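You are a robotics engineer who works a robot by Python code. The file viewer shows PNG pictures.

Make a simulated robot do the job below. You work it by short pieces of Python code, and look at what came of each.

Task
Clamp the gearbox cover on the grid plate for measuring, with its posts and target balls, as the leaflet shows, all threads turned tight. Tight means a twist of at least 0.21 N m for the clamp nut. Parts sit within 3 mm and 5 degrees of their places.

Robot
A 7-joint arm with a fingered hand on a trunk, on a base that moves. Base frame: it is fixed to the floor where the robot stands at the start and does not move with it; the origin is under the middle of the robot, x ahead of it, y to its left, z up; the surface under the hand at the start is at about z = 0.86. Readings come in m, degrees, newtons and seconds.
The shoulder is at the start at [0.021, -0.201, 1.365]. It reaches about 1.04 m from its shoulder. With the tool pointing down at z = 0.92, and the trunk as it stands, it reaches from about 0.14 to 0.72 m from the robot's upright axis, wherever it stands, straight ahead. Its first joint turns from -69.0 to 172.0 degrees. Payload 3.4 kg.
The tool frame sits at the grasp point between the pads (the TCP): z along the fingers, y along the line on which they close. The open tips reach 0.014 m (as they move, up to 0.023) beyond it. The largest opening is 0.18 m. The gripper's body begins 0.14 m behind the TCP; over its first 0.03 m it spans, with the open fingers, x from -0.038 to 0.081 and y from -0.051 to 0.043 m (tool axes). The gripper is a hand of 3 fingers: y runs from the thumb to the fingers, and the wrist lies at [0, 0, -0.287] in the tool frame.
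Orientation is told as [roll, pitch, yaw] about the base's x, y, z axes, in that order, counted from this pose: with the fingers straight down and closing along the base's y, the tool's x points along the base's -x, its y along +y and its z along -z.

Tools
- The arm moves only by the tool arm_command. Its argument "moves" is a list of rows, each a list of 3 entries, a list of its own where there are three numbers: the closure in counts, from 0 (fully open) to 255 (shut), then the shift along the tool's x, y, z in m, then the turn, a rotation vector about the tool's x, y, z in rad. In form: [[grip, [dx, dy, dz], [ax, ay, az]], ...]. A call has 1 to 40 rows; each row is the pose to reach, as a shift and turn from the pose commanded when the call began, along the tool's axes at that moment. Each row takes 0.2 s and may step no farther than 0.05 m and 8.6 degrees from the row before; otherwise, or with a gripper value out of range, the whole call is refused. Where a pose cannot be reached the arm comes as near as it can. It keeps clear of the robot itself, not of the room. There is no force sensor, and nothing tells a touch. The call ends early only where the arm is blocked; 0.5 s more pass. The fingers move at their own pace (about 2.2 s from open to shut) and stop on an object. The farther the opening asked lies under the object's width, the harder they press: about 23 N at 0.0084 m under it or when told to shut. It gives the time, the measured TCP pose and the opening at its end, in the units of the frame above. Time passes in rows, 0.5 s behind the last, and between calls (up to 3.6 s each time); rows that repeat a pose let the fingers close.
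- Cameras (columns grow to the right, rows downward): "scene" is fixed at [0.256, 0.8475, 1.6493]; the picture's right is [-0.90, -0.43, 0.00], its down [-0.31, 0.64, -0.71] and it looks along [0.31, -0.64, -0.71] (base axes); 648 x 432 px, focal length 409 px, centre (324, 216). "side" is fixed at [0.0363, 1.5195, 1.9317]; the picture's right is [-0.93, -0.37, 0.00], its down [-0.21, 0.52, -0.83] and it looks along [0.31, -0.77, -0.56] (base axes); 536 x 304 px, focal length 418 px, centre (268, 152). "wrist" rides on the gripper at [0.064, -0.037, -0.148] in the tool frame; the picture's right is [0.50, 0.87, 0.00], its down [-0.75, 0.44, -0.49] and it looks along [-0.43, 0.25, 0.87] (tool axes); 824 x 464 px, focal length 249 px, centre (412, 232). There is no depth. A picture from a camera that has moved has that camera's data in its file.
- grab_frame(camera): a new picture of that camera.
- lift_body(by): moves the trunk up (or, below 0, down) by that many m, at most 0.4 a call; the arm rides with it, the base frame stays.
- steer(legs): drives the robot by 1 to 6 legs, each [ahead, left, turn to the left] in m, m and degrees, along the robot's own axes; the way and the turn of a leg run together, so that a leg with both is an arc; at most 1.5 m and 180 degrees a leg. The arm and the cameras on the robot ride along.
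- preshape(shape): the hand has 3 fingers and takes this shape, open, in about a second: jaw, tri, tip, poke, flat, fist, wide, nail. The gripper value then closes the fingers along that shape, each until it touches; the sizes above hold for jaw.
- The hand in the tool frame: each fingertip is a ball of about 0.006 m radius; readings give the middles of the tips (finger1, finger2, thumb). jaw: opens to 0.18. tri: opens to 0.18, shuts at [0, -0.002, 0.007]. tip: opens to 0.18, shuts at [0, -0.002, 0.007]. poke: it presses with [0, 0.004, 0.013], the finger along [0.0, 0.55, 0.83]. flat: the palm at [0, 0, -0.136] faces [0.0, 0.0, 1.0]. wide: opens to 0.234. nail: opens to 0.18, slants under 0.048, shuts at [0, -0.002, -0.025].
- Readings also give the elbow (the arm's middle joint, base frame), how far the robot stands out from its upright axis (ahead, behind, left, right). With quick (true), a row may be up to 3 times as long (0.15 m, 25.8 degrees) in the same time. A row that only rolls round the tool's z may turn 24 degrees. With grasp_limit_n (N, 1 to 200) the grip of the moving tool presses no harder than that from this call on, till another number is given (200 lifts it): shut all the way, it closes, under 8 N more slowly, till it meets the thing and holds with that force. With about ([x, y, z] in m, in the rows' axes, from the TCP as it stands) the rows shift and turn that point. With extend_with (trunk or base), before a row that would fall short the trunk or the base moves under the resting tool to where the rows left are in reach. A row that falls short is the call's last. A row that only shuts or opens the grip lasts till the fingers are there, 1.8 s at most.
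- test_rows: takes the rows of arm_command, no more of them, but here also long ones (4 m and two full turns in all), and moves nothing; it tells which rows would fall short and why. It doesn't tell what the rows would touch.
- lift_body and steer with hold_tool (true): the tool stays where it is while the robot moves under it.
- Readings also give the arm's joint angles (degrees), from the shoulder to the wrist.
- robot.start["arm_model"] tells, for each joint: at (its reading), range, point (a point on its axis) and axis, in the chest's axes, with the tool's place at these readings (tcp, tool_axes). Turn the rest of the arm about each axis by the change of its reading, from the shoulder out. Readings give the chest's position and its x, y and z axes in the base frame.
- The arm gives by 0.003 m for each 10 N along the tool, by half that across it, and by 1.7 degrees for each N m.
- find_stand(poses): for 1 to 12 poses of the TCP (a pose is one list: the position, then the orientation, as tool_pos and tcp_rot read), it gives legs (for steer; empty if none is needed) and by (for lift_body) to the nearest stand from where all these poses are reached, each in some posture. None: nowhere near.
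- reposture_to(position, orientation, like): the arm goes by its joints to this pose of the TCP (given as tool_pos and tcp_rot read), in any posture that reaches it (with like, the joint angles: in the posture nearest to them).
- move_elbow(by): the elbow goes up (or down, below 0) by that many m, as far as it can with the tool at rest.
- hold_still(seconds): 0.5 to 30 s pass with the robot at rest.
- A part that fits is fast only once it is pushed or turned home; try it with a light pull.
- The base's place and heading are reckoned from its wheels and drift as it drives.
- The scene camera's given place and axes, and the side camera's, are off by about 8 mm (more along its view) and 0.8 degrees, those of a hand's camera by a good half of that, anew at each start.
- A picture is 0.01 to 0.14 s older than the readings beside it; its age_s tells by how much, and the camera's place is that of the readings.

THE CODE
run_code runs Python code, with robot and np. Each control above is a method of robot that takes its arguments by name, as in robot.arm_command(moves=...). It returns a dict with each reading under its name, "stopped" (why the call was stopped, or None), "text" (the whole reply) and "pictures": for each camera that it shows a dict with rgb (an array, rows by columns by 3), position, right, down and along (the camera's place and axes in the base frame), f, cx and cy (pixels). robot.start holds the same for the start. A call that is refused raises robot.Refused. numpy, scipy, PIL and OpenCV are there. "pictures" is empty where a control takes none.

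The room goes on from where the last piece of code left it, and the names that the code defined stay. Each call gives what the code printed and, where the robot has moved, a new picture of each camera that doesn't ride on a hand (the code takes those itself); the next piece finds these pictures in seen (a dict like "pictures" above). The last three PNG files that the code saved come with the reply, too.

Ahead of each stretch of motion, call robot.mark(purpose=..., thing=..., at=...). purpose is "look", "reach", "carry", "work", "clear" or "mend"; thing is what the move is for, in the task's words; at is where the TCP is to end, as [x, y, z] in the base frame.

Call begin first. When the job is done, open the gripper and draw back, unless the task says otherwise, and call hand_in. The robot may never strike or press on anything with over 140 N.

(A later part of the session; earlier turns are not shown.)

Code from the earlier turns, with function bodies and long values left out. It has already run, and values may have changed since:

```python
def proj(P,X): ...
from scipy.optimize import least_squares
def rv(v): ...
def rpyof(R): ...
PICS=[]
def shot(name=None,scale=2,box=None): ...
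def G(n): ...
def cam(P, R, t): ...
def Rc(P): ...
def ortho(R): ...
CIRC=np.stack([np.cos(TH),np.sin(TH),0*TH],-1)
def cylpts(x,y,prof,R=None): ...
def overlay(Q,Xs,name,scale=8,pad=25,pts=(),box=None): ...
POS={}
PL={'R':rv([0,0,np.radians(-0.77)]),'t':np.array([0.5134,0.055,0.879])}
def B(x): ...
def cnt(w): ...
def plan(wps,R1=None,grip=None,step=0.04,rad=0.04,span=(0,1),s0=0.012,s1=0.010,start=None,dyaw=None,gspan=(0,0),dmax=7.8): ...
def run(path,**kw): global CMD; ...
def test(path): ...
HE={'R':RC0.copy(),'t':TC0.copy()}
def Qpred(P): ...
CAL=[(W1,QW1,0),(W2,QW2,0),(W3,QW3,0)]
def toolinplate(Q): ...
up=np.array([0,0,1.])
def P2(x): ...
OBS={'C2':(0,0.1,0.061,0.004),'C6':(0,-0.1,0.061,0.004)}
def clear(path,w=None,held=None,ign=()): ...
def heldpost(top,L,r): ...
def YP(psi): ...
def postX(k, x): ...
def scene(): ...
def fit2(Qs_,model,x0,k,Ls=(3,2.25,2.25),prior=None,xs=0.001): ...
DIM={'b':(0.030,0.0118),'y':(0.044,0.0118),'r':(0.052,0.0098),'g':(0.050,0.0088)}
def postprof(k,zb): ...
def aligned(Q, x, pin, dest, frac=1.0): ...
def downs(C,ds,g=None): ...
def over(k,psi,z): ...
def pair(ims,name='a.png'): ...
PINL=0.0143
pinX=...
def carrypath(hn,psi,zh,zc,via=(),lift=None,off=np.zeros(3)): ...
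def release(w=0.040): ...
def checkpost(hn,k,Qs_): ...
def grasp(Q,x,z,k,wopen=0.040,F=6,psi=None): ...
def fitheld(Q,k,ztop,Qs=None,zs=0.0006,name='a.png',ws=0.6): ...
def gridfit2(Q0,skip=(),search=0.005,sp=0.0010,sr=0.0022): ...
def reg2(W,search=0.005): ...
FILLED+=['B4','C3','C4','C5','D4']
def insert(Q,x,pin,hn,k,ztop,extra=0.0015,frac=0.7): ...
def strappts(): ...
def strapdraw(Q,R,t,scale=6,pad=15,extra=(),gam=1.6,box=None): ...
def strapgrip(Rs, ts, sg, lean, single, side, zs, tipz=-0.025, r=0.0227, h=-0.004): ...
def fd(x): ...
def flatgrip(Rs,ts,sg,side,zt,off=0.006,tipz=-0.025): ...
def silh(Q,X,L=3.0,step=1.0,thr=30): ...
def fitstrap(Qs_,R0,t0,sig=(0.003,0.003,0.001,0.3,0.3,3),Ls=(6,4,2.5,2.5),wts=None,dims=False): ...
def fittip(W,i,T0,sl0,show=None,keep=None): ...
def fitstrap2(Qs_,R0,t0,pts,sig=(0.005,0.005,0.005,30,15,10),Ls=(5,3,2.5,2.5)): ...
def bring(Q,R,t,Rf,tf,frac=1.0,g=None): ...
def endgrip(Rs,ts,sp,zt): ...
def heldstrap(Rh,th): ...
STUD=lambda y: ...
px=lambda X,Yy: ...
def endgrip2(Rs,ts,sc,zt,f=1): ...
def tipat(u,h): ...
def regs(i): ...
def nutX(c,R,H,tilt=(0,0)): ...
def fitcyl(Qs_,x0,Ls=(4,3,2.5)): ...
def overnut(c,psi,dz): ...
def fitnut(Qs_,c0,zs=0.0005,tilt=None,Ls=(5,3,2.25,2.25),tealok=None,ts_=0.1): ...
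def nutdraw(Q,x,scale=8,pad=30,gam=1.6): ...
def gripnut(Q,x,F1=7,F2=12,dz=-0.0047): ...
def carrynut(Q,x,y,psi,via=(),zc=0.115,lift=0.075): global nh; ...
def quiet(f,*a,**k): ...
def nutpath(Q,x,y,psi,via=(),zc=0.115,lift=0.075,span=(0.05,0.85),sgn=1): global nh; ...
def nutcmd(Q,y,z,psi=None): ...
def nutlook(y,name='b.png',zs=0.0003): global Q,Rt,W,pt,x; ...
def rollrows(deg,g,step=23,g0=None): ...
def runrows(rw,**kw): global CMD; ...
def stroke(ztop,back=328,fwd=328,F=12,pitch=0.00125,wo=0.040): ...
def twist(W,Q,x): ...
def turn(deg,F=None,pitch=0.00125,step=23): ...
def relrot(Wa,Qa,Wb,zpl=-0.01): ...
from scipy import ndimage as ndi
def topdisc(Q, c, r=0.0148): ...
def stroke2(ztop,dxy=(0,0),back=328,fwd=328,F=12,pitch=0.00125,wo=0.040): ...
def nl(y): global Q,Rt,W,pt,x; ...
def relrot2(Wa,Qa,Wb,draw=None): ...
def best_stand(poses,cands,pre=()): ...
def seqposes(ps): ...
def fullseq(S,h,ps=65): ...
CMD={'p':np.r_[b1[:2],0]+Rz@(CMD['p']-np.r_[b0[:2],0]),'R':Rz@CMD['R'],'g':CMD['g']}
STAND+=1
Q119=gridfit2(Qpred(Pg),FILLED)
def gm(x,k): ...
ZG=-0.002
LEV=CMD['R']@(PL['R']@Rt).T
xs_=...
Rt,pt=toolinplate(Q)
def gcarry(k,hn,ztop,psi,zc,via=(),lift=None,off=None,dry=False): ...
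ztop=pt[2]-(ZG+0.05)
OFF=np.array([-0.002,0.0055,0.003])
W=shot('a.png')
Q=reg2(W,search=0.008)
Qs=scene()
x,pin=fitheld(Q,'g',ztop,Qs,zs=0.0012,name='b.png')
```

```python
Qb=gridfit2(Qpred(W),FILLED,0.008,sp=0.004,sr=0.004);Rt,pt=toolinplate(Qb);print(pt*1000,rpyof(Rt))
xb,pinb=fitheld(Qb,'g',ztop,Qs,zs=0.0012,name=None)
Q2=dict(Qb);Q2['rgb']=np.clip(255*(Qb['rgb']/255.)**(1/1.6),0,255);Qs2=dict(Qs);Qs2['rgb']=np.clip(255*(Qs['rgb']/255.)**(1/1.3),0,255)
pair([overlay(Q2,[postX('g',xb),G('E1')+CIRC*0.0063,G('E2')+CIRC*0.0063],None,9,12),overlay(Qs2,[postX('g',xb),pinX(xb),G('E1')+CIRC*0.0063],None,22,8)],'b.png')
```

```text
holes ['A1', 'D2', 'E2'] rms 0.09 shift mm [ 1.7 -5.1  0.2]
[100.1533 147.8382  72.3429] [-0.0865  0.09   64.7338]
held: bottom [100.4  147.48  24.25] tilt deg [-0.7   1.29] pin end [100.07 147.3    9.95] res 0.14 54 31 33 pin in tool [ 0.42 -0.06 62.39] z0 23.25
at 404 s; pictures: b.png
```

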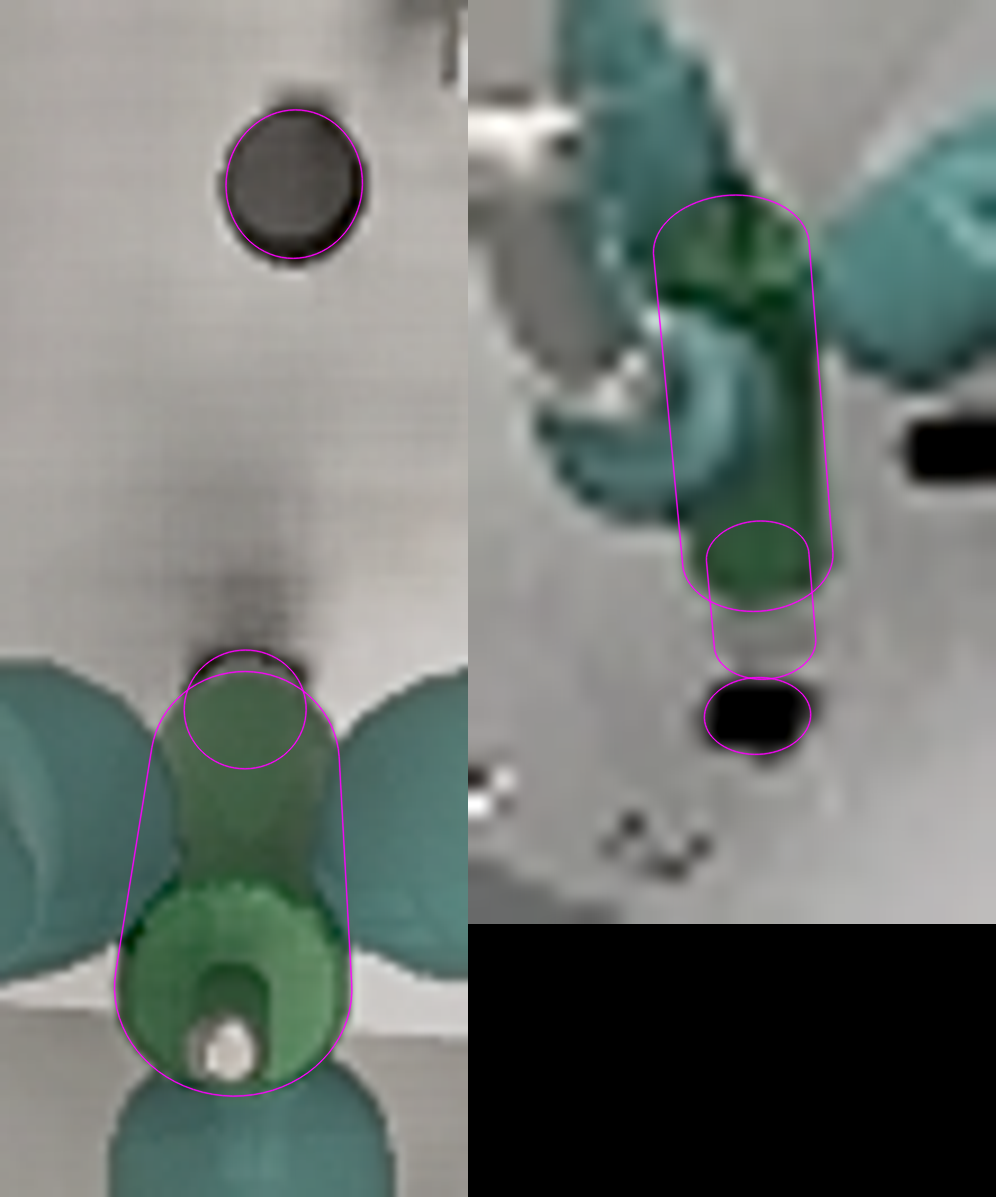

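```python
def reg2(W,search=0.008):
    Q=gridfit2(Qpred(W),FILLED,search,sp=0.003,sr=0.003);R,p=toolinplate(Q)
    print('tool in plate mm',np.round(p*1000,2),'cmd',np.round(P2(CMD['p'])*1000,2),'rpy',np.round(rpyof(R),2));return Q
CAL.append((W,Qb,STAND))
Q,x,ok=insert(Qb,xb,pinb,'E1','g',ztop,extra=0.002);print(ok)
W=PICS[-1];Q2=dict(Q);Q2['rgb']=np.clip(255*(Q['rgb']/255.)**(1/1.6),0,255);Qs=scene();xn=np.r_[G('E1'),0,0]
pair([overlay(Q2,[postX('g',xn)],None,9,12),overlay(Qs,[postX('g',xn)],None,22,8)],'b.png')
```

```text
t 406.5 pos [0.6212, 0.2111, 0.9293] rot [-0.7, -0.7, 64.3] w 0.0162 q [-13.2, 107.8, -29.8, 94.4, -72.0, 46.3, 97.6] stopped None
  rows 8 read-cmd mm [-0.7 -3.2 -2.4] deg [-0.44  0.5  -0.69]
holes ['A1', 'D2', 'E2'] rms 0.05 shift mm [ 2.3 -4.   0.4]
tool in plate mm [ 99.04 149.8   47.34] cmd [ 97.79 157.9   49.14] rpy [-0.71 -0.67 64.71]
held: bottom [ 99.84 150.03  -0.38] tilt deg [0.09 0.5 ] pin end [ 99.71 150.06 -14.68] res 0.08 50 31 28 pin in tool [ 0.21  0.26 62.02] z0 -1.78
True
at 407 s; pictures: scene, side, b.png
```

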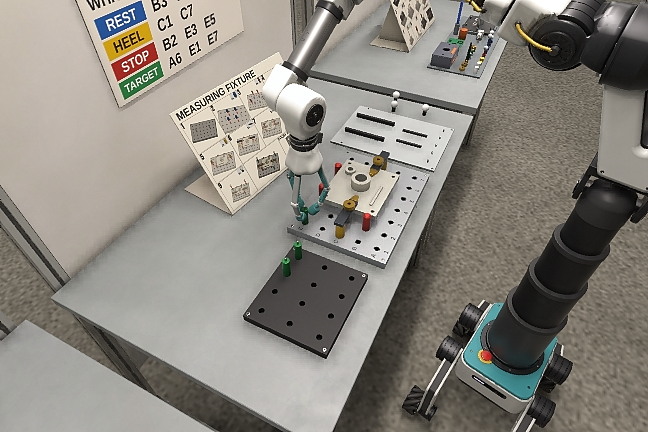

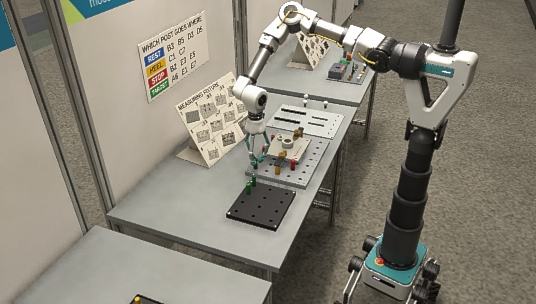

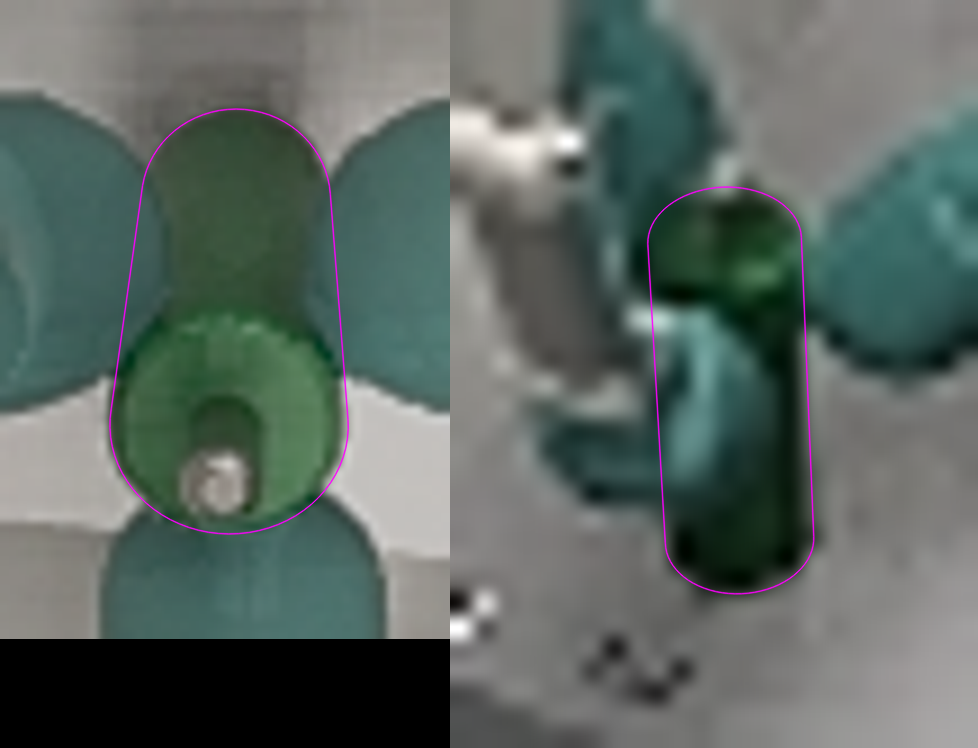

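```python
def gnext(k,hn,psi,zc,via=(),off=np.array([-0.0048,0.0082,0.004])):
    FILLED.append(hn);OBS[hn]=(*G(hn)[:2],0.060,0.0088)
    robot.mark(purpose='clear',thing='target post',at=[float(a) for a in CMD['p']+0.045*up])
    p=release(0.038);c=P2(CMD['p']);e=over(k,psi,0.076)+off
    q=plan([B([c[0],c[1],zc])]+[B(v) for v in via]+[e+0.022*up,e],LEV@YP(psi),cnt(0.038),span=(0.12,0.85),s0=0.008,s1=0.008,step=0.045,rad=0.03,start=p[-1])
    cl=clear(q[1:] if 0 else p+q,0.040,ign=[hn]);t=test(q+downs(q[-1],[0.03]));print(len(q),t.split('\n')[0],np.round([P2(a['p'])*1000 for a in q[:4]]).tolist())
    assert cl>0.006 and t.startswith('every')
    run(p);robot.mark(purpose='reach',thing='target post',at=[float(a) for a in over(k,psi,0.046)]);run(q)
    W=shot();Q=Qpred(W);Rt,pt=toolinplate(Q)
    x,e,n=fit2([Q],lambda x:cylpts(x[0],x[1],postprof('g',ZG)),POS[k]+[-0.0025,0.004],'g',Ls=(6,4,2.5,2.25));print(x*1000,e,n,pt*1000,rpyof(Rt))
    overlay(Q,[cylpts(*x,postprof('g',ZG))],'b.png',8,25);return Q,x
Q,x=gnext('g2','E1',65,0.102)
checkpost('E1','g',[scene()])
```

```text
clearance mm {'g2': 9, 'g1': 26, 's2b': 34, 'n2': 34}
8 every row is in reach [[98.0, 158.0, 61.0], [97.0, 160.0, 86.0], [88.0, 194.0, 102.0], [78.0, 236.0, 102.0]]
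t 407.9 pos [0.6202, 0.2105, 0.9283] rot [-0.6, -0.6, 64.3] w 0.0398 q [-13.4, 107.6, -29.7, 94.4, -72.1, 46.3, 97.7] stopped None
  rows 2 read-cmd mm [-1.7 -3.8 -3.9] deg [-0.48  0.63 -0.69]
t 410.1 pos [0.5815, 0.3733, 0.9596] rot [0.0, -0.1, 64.3] w 0.0401 q [-51.9, 122.9, 8.8, 82.3, -56.7, 49.3, 100.8] stopped None
  rows 8 read-cmd mm [ 0.2 -4.4 -3. ] deg [-0.2   0.48 -0.69]
[ 56.7832 315.5492] 0.23 [96] [ 55.8241 316.8389  77.3406] [-0.0923 -0.1064 64.7704]
E1 off mm [27.7  8.4 13.4] tilt [  8.2 -40.6] 0.081 [9]
at 410 s; pictures: scene, side, b.png
```

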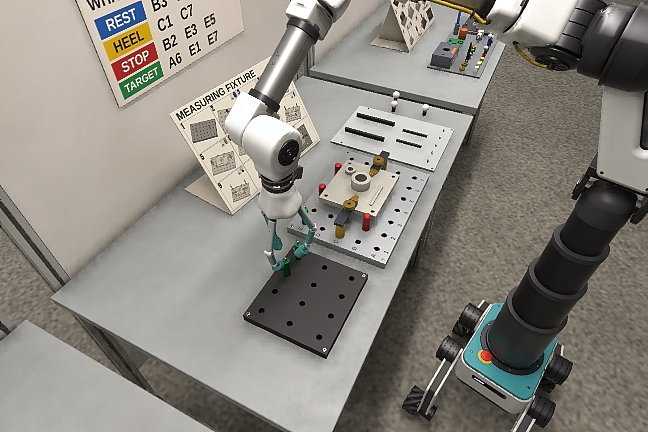

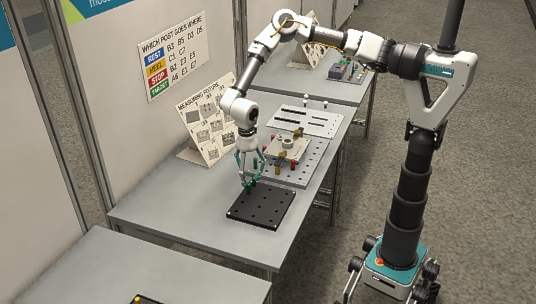

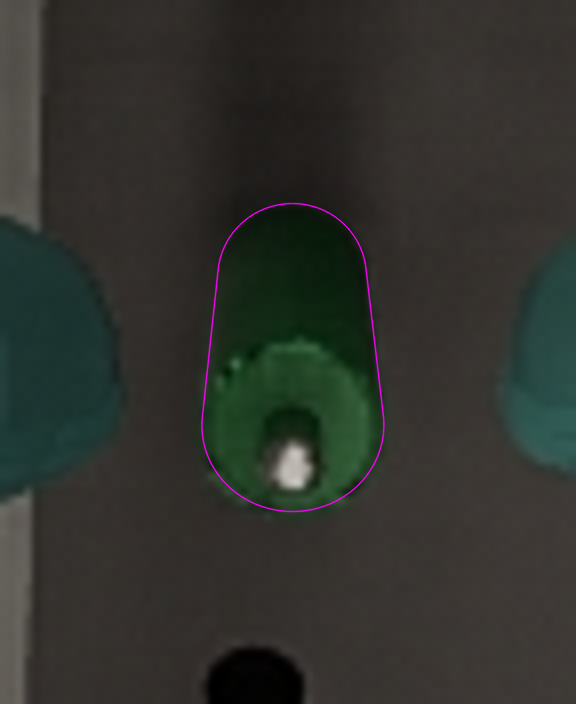

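```python
r=grasp(Q,x,0.046,'g2',wopen=0.038,F=7)
W=shot();Q=Qpred(W);Rt,pt=toolinplate(Q);ztop=pt[2]-(ZG+0.05);print(ztop,pt*1000)
T=np.array(r['fingertips']);assert np.hypot(T[:,0],T[:,1]).max()<0.0155 and np.hypot(T[:,0],T[:,1]).min()>0.0095
OFF=np.array([0.0,0.0075,0.003])
gcarry('g2','E7',ztop,65,0.145,lift=0.15,dry=True)
```

```text
clearance mm {'g1': 31, 'C1': 120, 'E1': 129, 's2b': 143}
t 413.2 pos [0.5836, 0.373, 0.9257] rot [0.2, 0.2, 64.4] w 0.0163 q [-57.5, 123.2, 10.3, 80.1, -54.9, 46.5, 99.0] stopped None
  rows 6 read-cmd mm [ 0.5 -3.6 -5.6] deg [-0.34  0.66 -0.59]
[[0.0103, 0.0059, 0.0067], [-0.0109, 0.0073, 0.0072], [-0.0004, -0.0119, 0.0058]]
-0.004147295528894521 [ 57.9605 315.7983  43.8527]
clearance mm {'g1': 27, 'E1': 29, 'E5': 32, 'small': 32}
17 every row is in reach
[[  58.  320.   61.]
 [  58.  320.   87.]
 [  58.  317.  129.]
 [  61.  282.  150.]
 [  65.  238.  150.]
 [  69.  195.  149.]
 [  73.  152.  149.]
 [  77.  109.  149.]
 [  81.   65.  149.]
 [  85.   22.  149.]
 [  90.  -21.  149.]
 [  94.  -64.  148.]
 [  98. -108.  148.]
 [ 101. -140.  125.]
 [ 101. -142.   97.]
 [ 101. -142.   81.]
 [ 101. -142.   72.]]
at 413 s; pictures: scene, side
```

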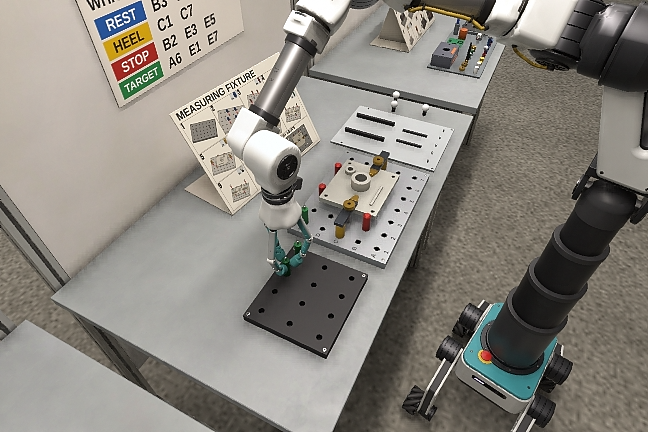

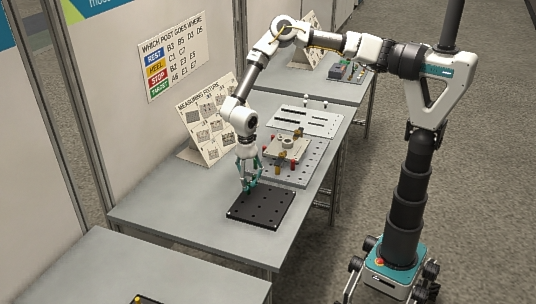

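```python
ztop=-0.003
gcarry('g2','E7',ztop,65,0.145,lift=0.15)
W=shot('a.png');Q=reg2(W);Qs=scene();x,pin=fitheld(Q,'g',ztop,Qs,zs=0.0015,name=None)
def gshow(Q,x,hn):
    Q2=dict(Q);Q2['rgb']=np.clip(255*(Q['rgb']/255.)**(1/1.6),0,255);Qs2=scene();Qs2['rgb']=np.clip(255*(Qs2['rgb']/255.)**(1/1.3),0,255)
    pair([overlay(Q2,[postX('g',x),G(hn)+CIRC*0.0063],None,9,12),overlay(Qs2,[postX('g',x),pinX(x),G(hn)+CIRC*0.0063],None,20,8)],'b.png')
gshow(Q,x,'E7');checkpost('E1','g',[Q,Qs])
```

```text
clearance mm {'g1': 26, 'E1': 28, 'E5': 31, 'small': 31}
17 every row is in reach
t 418.0 pos [0.6183, -0.0897, 0.9531] rot [0.0, 0.0, 64.2] w 0.0164 q [36.8, 129.9, -102.5, 106.7, -58.4, 31.9, 57.6] stopped None
  rows 17 read-cmd mm [-4.2 -3.9 -2.6] deg [-0.29  0.52 -0.79]
[[0.0103, 0.0072, 0.0065], [-0.0109, 0.0073, 0.0072], [0.0, -0.0143, 0.0067]]
holes ['A1', 'A6', 'A7'] rms 0.27 shift mm [ 1.1 -1.8  0.4]
tool in plate mm [  98.58 -148.12   71.05] cmd [ 100.83 -142.25   73.3 ] rpy [ 0.11 -0.32 65.55]
held: bottom [  99.23 -147.95   25.45] tilt deg [ 1.12 -0.14] pin end [  99.27 -147.67   11.15] res 0.19 48 31 30 pin in tool [-0.36 -0.56 59.9 ] z0 24.05
E1 off mm [-1.1  1.   1.4] tilt [-1.  -0.1] 0.165 [20, 66]
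at 418 s; pictures: scene, side, a.png, b.png
```

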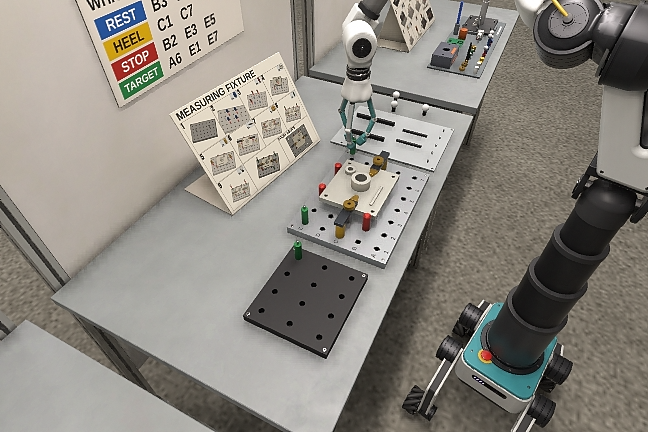

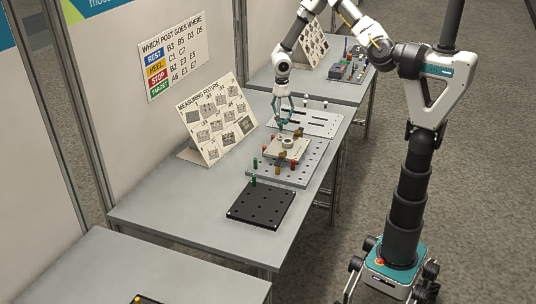

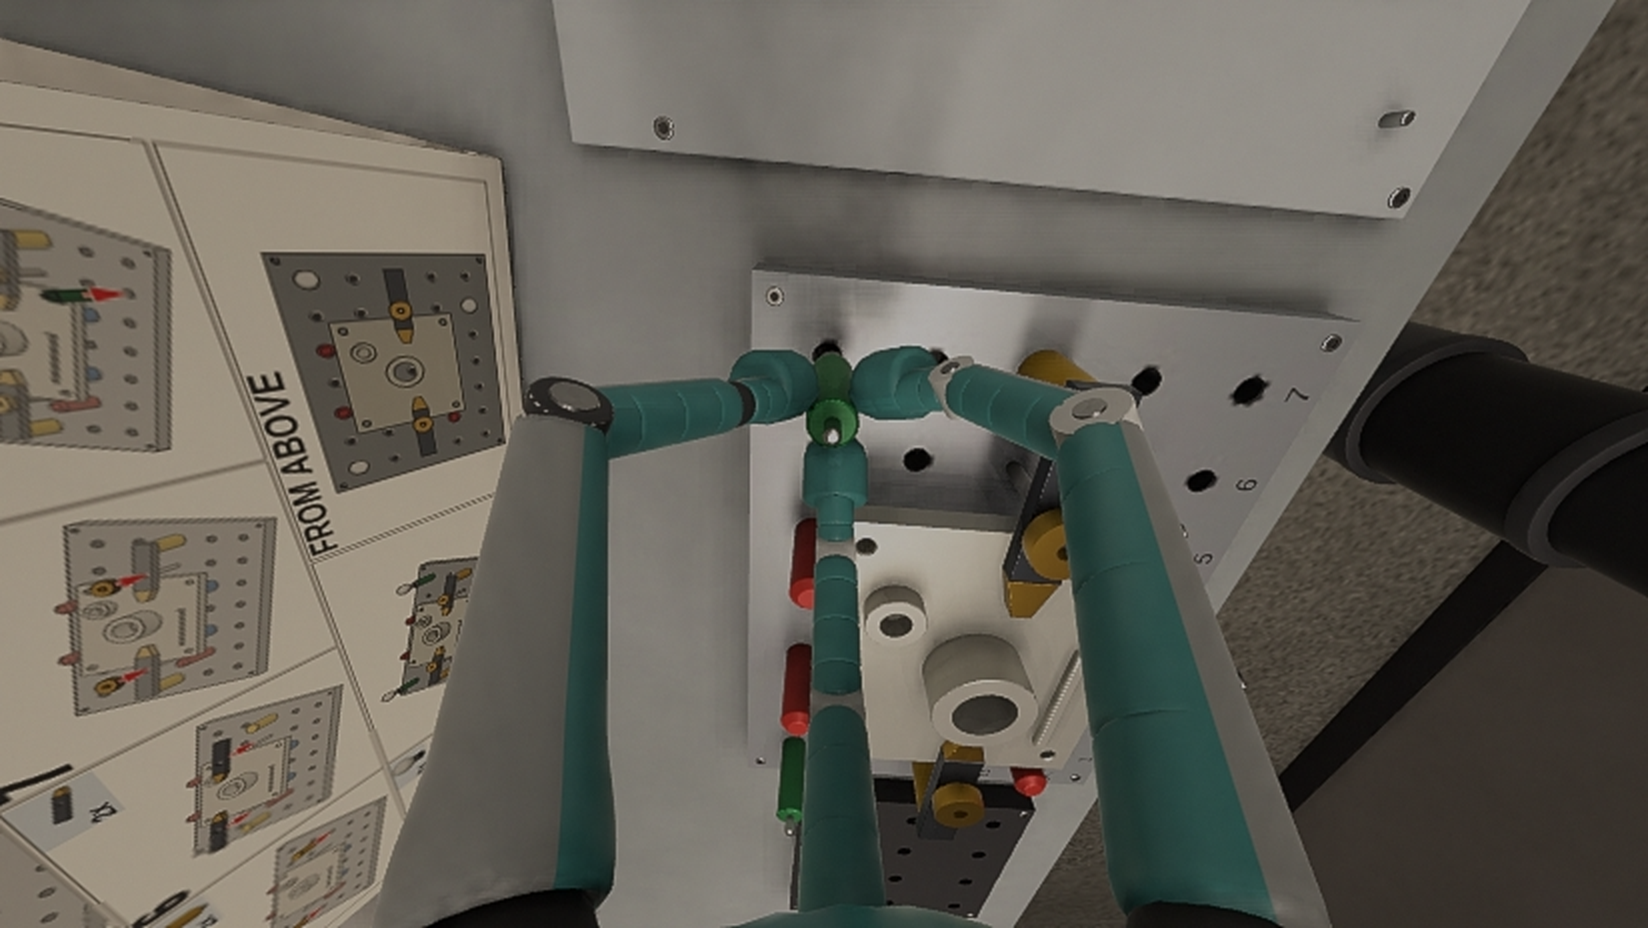

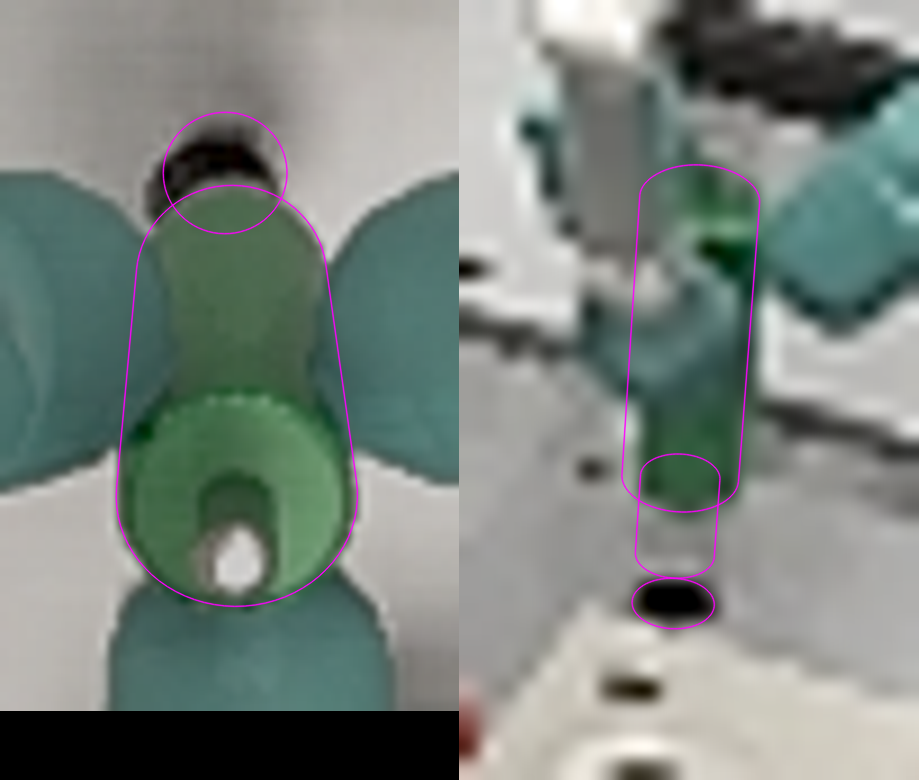

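```python
def holeedge(Q,n,c=None,r=0.0066,arc=None):
    c=G(n) if c is None else c;img=Q['rgb'].astype(float);lum=img.mean(-1);col=img[...,1]-img[...,0];P=[]
    for a in np.radians(np.arange(0,360,7.5) if arc is None else np.arange(arc[0],arc[1],7.5)):
        d=np.array([np.cos(a),np.sin(a),0]);s=np.linspace(0.002,r+0.005,60);uv=proj(Q,c+s[:,None]*d)
        v=ndi.map_coordinates(lum,[uv[:,1]-0.5,uv[:,0]-0.5],order=1);g=ndi.map_coordinates(np.abs(col),[uv[:,1]-0.5,uv[:,0]-0.5],order=1)
        i=np.argmin(v[:45]);hi=v[-6:].mean();lo=v[i]
        if hi-lo<25 or lo>0.45*hi or g[i:].max()>14: continue
        j=i+np.argmax(v[i:]>(lo+hi)/2)
        if j<1: continue
        f=((lo+hi)/2-v[j-1])/(v[j]-v[j-1]);P.append(uv[j-1]+f*(uv[j]-uv[j-1]))
    return np.array(P).reshape(-1,2)
def regedge(Q0,names,arcs={},sp=0.003,sr=0.002,its=3):
    Q=Q0;R0=ortho(Rc(Q0));t0=np.array(Q0['position']);arm=R0@(-HE['R'].T@HE['t']);x=np.zeros(7)
    mk=lambda x:cam(Q0,rv(x[:3]*sr)@R0,t0+arm+x[3:6]*sp-rv(x[:3]*sr)@arm)
    for it in range(its):
        E={n:holeedge(Q,n,arc=arcs.get(n)) for n in names}
        def f(x):
            q=mk(x);R=ortho(Rc(q));t=np.array(q['position']);out=[]
            for n,e in E.items():
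                if len(e)<6: continue
                d=np.c_[(e[:,0]-q['cx'])/q['f'],(e[:,1]-q['cy'])/q['f'],np.ones(len(e))]@R.T;X=t+d*(-t[2]/d[:,2])[:,None]
                out.append((np.linalg.norm(X-G(n),axis=1)-0.0066-x[6]*0.0002)/0.0006)
            return np.r_[np.concatenate(out),x]
        s=least_squares(f,x,loss='soft_l1',f_scale=1);x=s.x;Q=mk(x)
    Q['N']=[n for n in E if len(E[n])>=6];R,p=toolinplate(Q)
    print({n:len(e) for n,e in E.items()},'res mm',np.round(np.median(np.abs(s.fun))*0.6,2),'x',np.round(x,2),'tool',np.round(p*1000,2),np.round(rpyof(R),2));return Q
Q0=Qpred(W);Q0=cam(Q0,ortho(Rc(Q0)),np.array(Q0['position'])+[0.0,-0.004,0])
Qb=regedge(Q0,['E7','D6','B7','A7','A6'],{'E7':(200,350)})
xb,pinb=fitheld(Qb,'g',ztop,Qs,zs=0.0015,name=None);gshow(Qb,xb,'E7')
overlay(Qb,[G(n)+CIRC*0.0066 for n in ['E7','D6','B7','A7','A6']],'a.png',6,15)
```

```text
{'E7': 20, 'D6': 48, 'B7': 48, 'A7': 48, 'A6': 48} res mm 0.28 x [-0.46  0.91 -0.52  0.22  0.   -0.11  1.16] tool [  98.12 -150.34   70.36] [ 0.04  0.09 64.68]
held: bottom [  98.69 -150.33   24.24] tilt deg [ 0.6  -0.07] pin end [  98.71 -150.19    9.94] res 0.18 48 31 30 pin in tool [-0.48 -0.51 60.41] z0 23.36
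at 418 s; pictures: b.png, a.png
```

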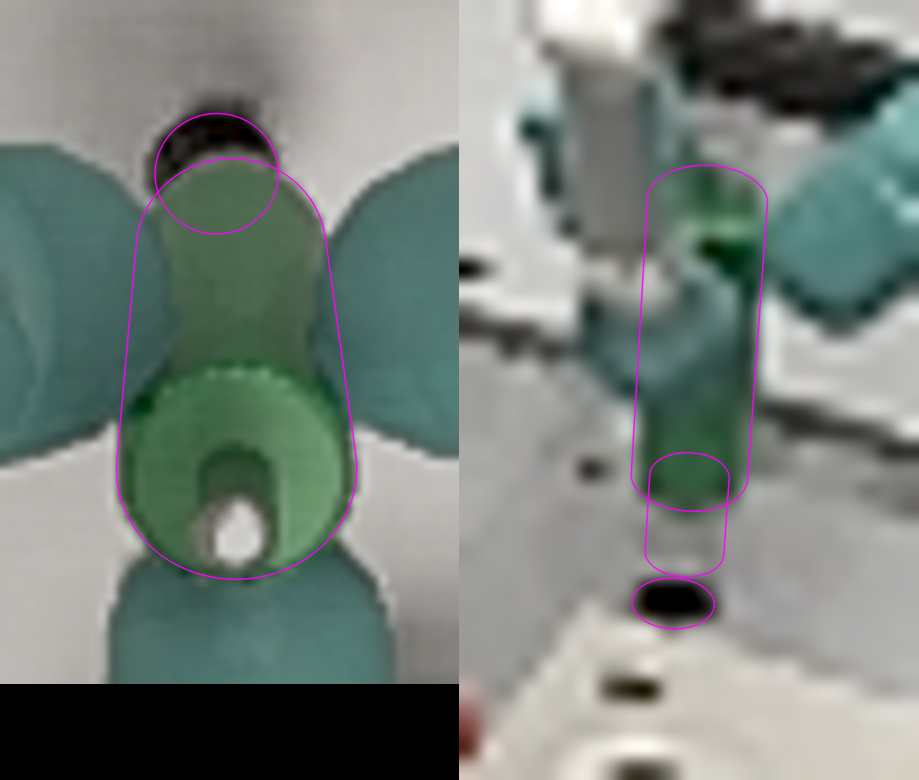

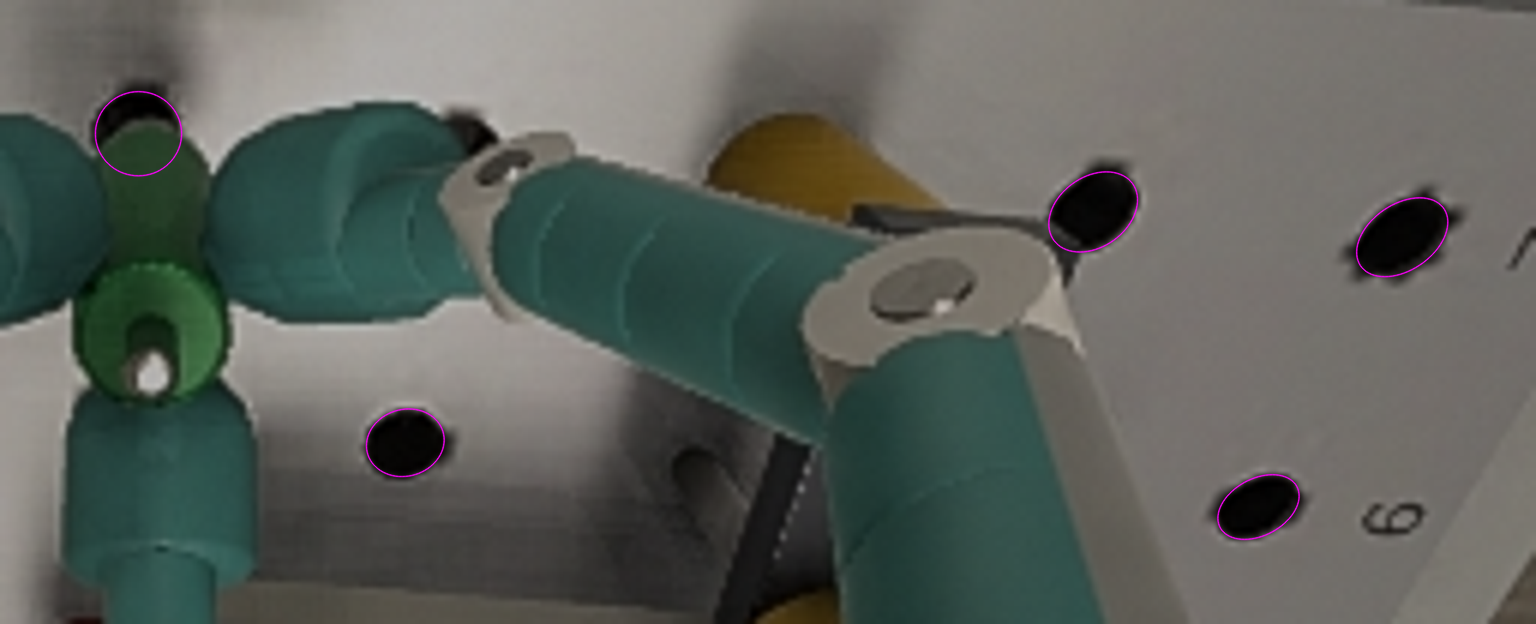

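```python
CAL.append((W,Qb,STAND));DRIFT=np.array(Qb['position'])-np.array(Qpred(W)['position']);print(DRIFT*1000)
def Qp2(W,d=None):
    Q0=Qpred(W);return cam(Q0,ortho(Rc(Q0)),np.array(Q0['position'])+(DRIFT if d is None else d))
def ginsert(Q,x,pin,hn,ztop,names,extra=0.002,frac=0.7):
    A=aligned(Q,x,pin,G(hn)+0.0035*up,frac);D=0.0035+PINL+extra
    p=[A]+downs(A,[0.0015,0.004,0.007,0.011,0.015,D-0.001,D]);t=test(p);assert t.startswith('every'),t
    r=run(p)
    W=shot();Q=regedge(Qp2(W),names);x,pin=fitheld(Q,'g',ztop,scene(),zs=0.002,name=None);gshow(Q,np.r_[G(hn),0,0],hn);return Q,x
Q,x=ginsert(Qb,xb,pinb,'E7',ztop,['D6','A7','A6'])
```

```text
[ 0.8732 -3.8604 -0.2804]
t 419.7 pos [0.6202, -0.0895, 0.9282] rot [0.0, 0.0, 64.2] w 0.0165 q [36.9, 126.7, -104.6, 105.0, -58.6, 29.2, 58.0] stopped None
  rows 8 read-cmd mm [-3.7 -4.3 -1.3] deg [ 0.12  0.47 -0.79]
{'D6': 48, 'A7': 48, 'A6': 48} res mm 0.28 x [ 0.8   0.16 -0.69  0.06 -0.15  0.11  1.32] tool [  99.92 -150.38   46.4 ] [ 0.02 -0.   64.63]
held: bottom [ 100.29 -150.32    1.14] tilt deg [0.61 0.11] pin end [ 100.27 -150.17  -13.16] res 0.12 54 31 26 pin in tool [-0.33 -0.24 59.56] z0 -0.6
at 420 s; pictures: scene, side, b.png
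```

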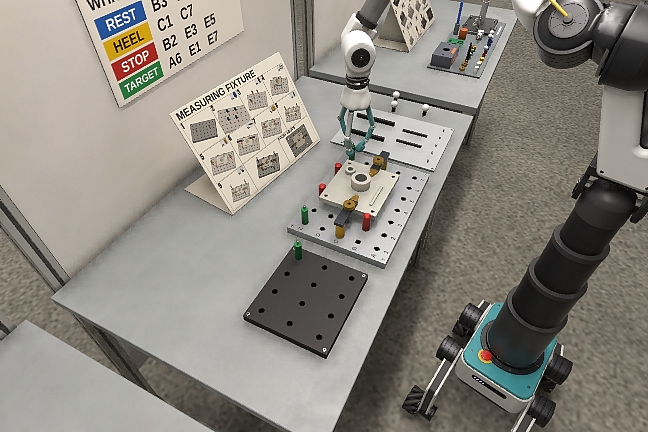

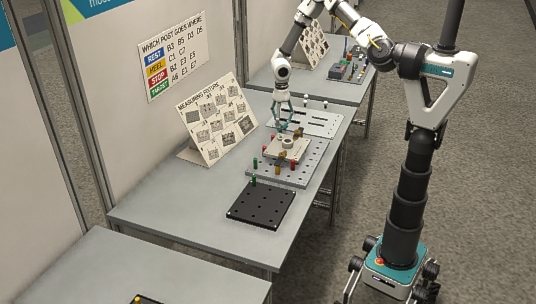

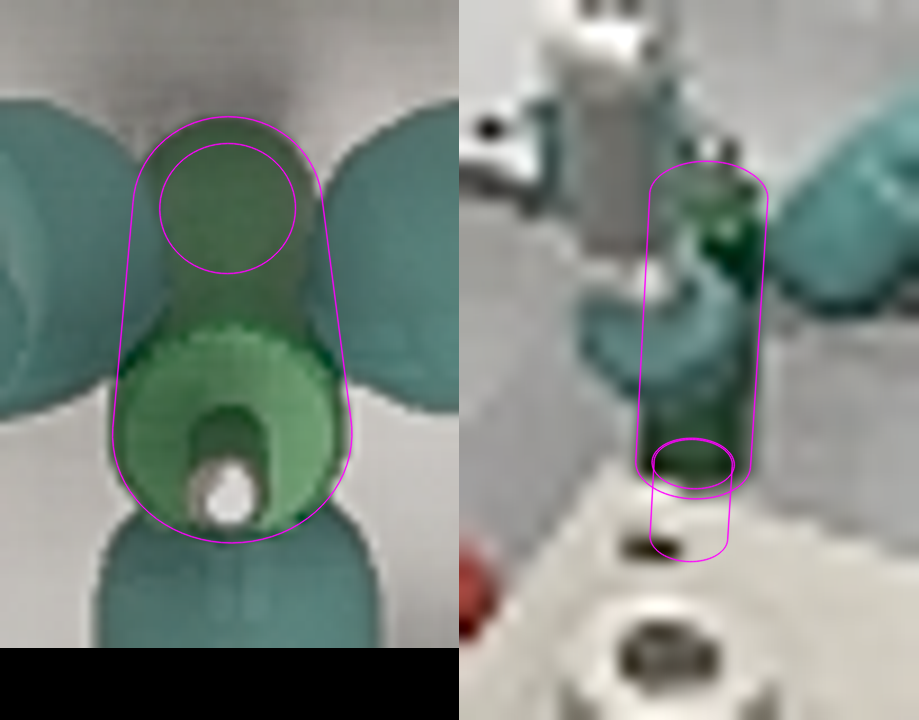

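```python
Q,x=gnext('g1','E7',65,0.106,off=np.array([-0.0038,0.008,0.004]))
```

```text
clearance mm {'g1': 10, 'boss': 19, 'E5': 22, 'E1': 25}
14 every row is in reach [[102.0, -142.0, 59.0], [102.0, -141.0, 83.0], [99.0, -112.0, 106.0], [94.0, -70.0, 105.0]]
t 421.2 pos [0.6195, -0.0893, 0.9276] rot [-0.1, 0.1, 64.4] w 0.0382 q [36.9, 126.5, -104.8, 105.0, -58.6, 29.1, 57.9] stopped None
  rows 2 read-cmd mm [-4.4 -4.1 -2.4] deg [-0.01  0.42 -0.59]
t 425.6 pos [0.5809, 0.3189, 0.9588] rot [0.3, -0.2, 64.5] w 0.0381 q [15.4, 71.8, -13.9, 89.2, -107.8, 91.5, 106.1] stopped None
  rows 14 read-cmd mm [-0.8 -3.9 -3.8] deg [ 0.01  0.71 -0.49]
[ 57.3904 260.582 ] 0.337 [69] [ 56.5287 261.7855  76.2031] [ 0.2205 -0.229  64.9424]
at 426 s; pictures: scene, side, b.png
```

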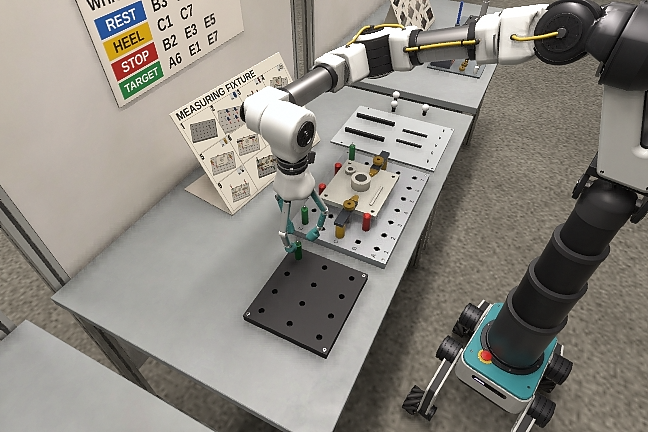

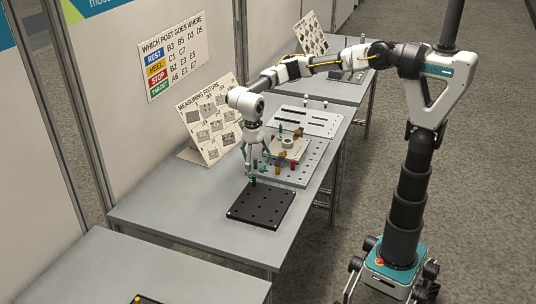

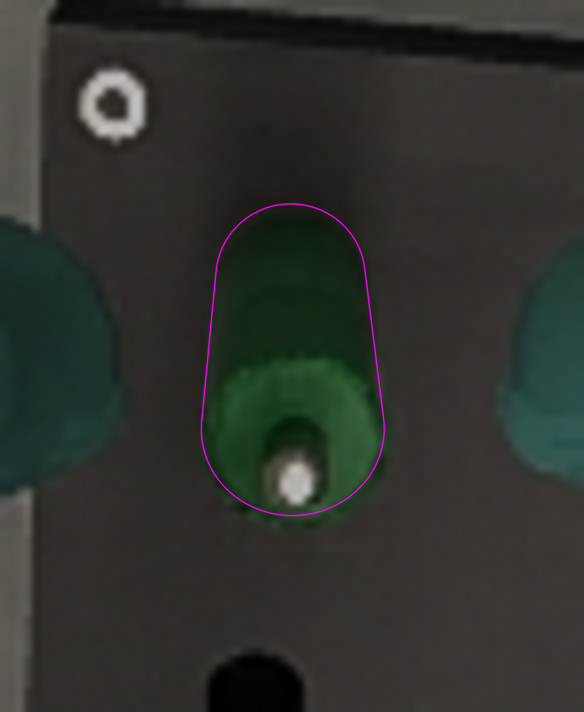

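```python
x=x+[0,0.0009]
r=grasp(Q,x,0.046,'g1',wopen=0.038,F=7)
W=shot();Q=Qpred(W);Rt,pt=toolinplate(Q);ztop=pt[2]-(ZG+0.05);print(ztop,pt*1000)
T=np.array(r['fingertips']);assert np.hypot(T[:,0],T[:,1]).max()<0.0155 and np.hypot(T[:,0],T[:,1]).min()>0.0095
# the cover as an obstacle near A6
for i,(a,b) in enumerate([(-0.062,-0.082),(-0.062,-0.066),(-0.062,-0.05),(-0.046,-0.082),(-0.062,-0.03)]): OBS['cov%d'%i]=(a,b,0.045,0.011)
OFF=np.array([0.002,0.0075,0.002])
gcarry('g1','A6',ztop,65,0.135,via=[(-0.075,0.10,0.14)],lift=0.135,dry=True)
```

```text
clearance mm {'C1': 69, 'E1': 76, 's2b': 90, 'n2': 110}
t 428.0 pos [0.583, 0.3169, 0.9277] rot [-0.2, 0.2, 64.4] w 0.0144 q [14.8, 69.9, -15.5, 87.2, -109.9, 89.3, 105.2] stopped None
  rows 5 read-cmd mm [-0.5 -5.8 -4.7] deg [-0.26  0.53 -0.59]
[[0.011, 0.0069, 0.0074], [-0.0113, 0.0066, 0.007], [-0.0002, -0.0125, 0.0076]]
-0.0026307122828012758 [ 58.137  260.0172  45.3693]
clearance mm {'cov0': 13, 'cov3': 21, 'B2': 22, 'cov1': 22}
15 every row is in reach
[[ 58. 266.  62.]
 [ 58. 266.  88.]
 [ 51. 256. 127.]
 [ 25. 224. 136.]
 [ -3. 190. 137.]
 [-30. 156. 138.]
 [-57. 122. 139.]
 [-75.  83. 140.]
 [-82.  40. 139.]
 [-87.  -3. 138.]
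 [-92. -46. 138.]
 [-96. -85. 124.]
 [-97. -92.  97.]
 [-97. -92.  82.]
 [-97. -92.  73.]]
at 428 s; pictures: scene, side
```

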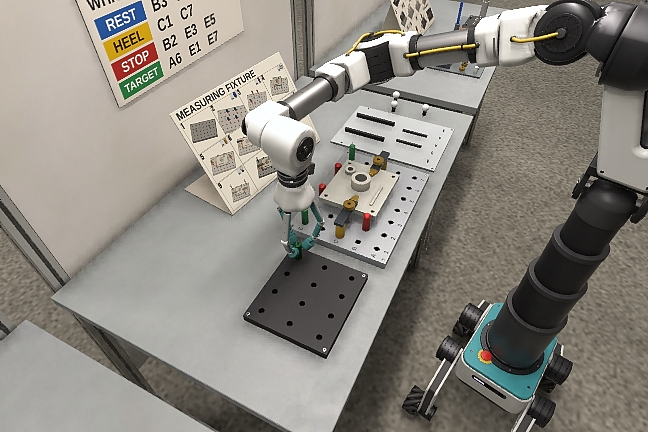

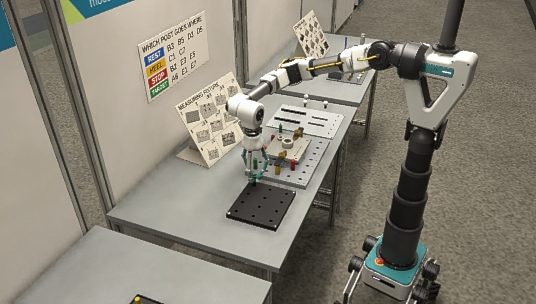

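```python
def onplane(q,u,v,z):
    R=ortho(Rc(q));d=R@np.array([(u-q['cx'])/q['f'],(v-q['cy'])/q['f'],1]);t=np.array(q['position']);return t+d*(z-t[2])/d[2]
cc=onplane(Q119,141.5,71,0.044);print('cover corner',cc*1000);assert cc[0]>-0.078
gcarry('g1','A6',ztop,65,0.135,via=[(-0.075,0.10,0.14)],lift=0.135)
W=shot('a.png');Q=regedge(Qp2(W),['A7','B7','A5']);Qs=scene();x,pin=fitheld(Q,'g',ztop,Qs,zs=0.0015,name=None);gshow(Q,x,'A6')
```

```text
cover corner [-69.2823 -88.6408  44.    ]
clearance mm {'cov0': 13, 'cov3': 21, 'B2': 22, 'cov1': 22}
15 every row is in reach
t 432.5 pos [0.4237, -0.0373, 0.9531] rot [0.3, -0.1, 64.5] w 0.0146 q [27.3, 130.1, -90.4, 138.7, -107.1, 28.0, 121.4] stopped None
  rows 15 read-cmd mm [-1.2 -3.1 -2. ] deg [-0.08  0.75 -0.49]
[[0.0105, 0.0065, 0.0063], [-0.0113, 0.0066, 0.007], [-0.0002, -0.0125, 0.0076]]
{'A7': 48, 'B7': 48, 'A5': 4} res mm 0.2 x [ 0.02 -0.11  0.49 -0.07  0.51 -0.11  1.65] tool [-98.67 -97.84  70.31] [ 0.26 -0.07 65.04]
held: bottom [-99.4  -98.53  24.24] tilt deg [-0.32  0.5 ] pin end [-99.53 -98.61   9.94] res 0.19 47 31 22 pin in tool [ 1.13  0.18 60.37] z0 22.95
at 432 s; pictures: scene, side, a.png, b.png
```

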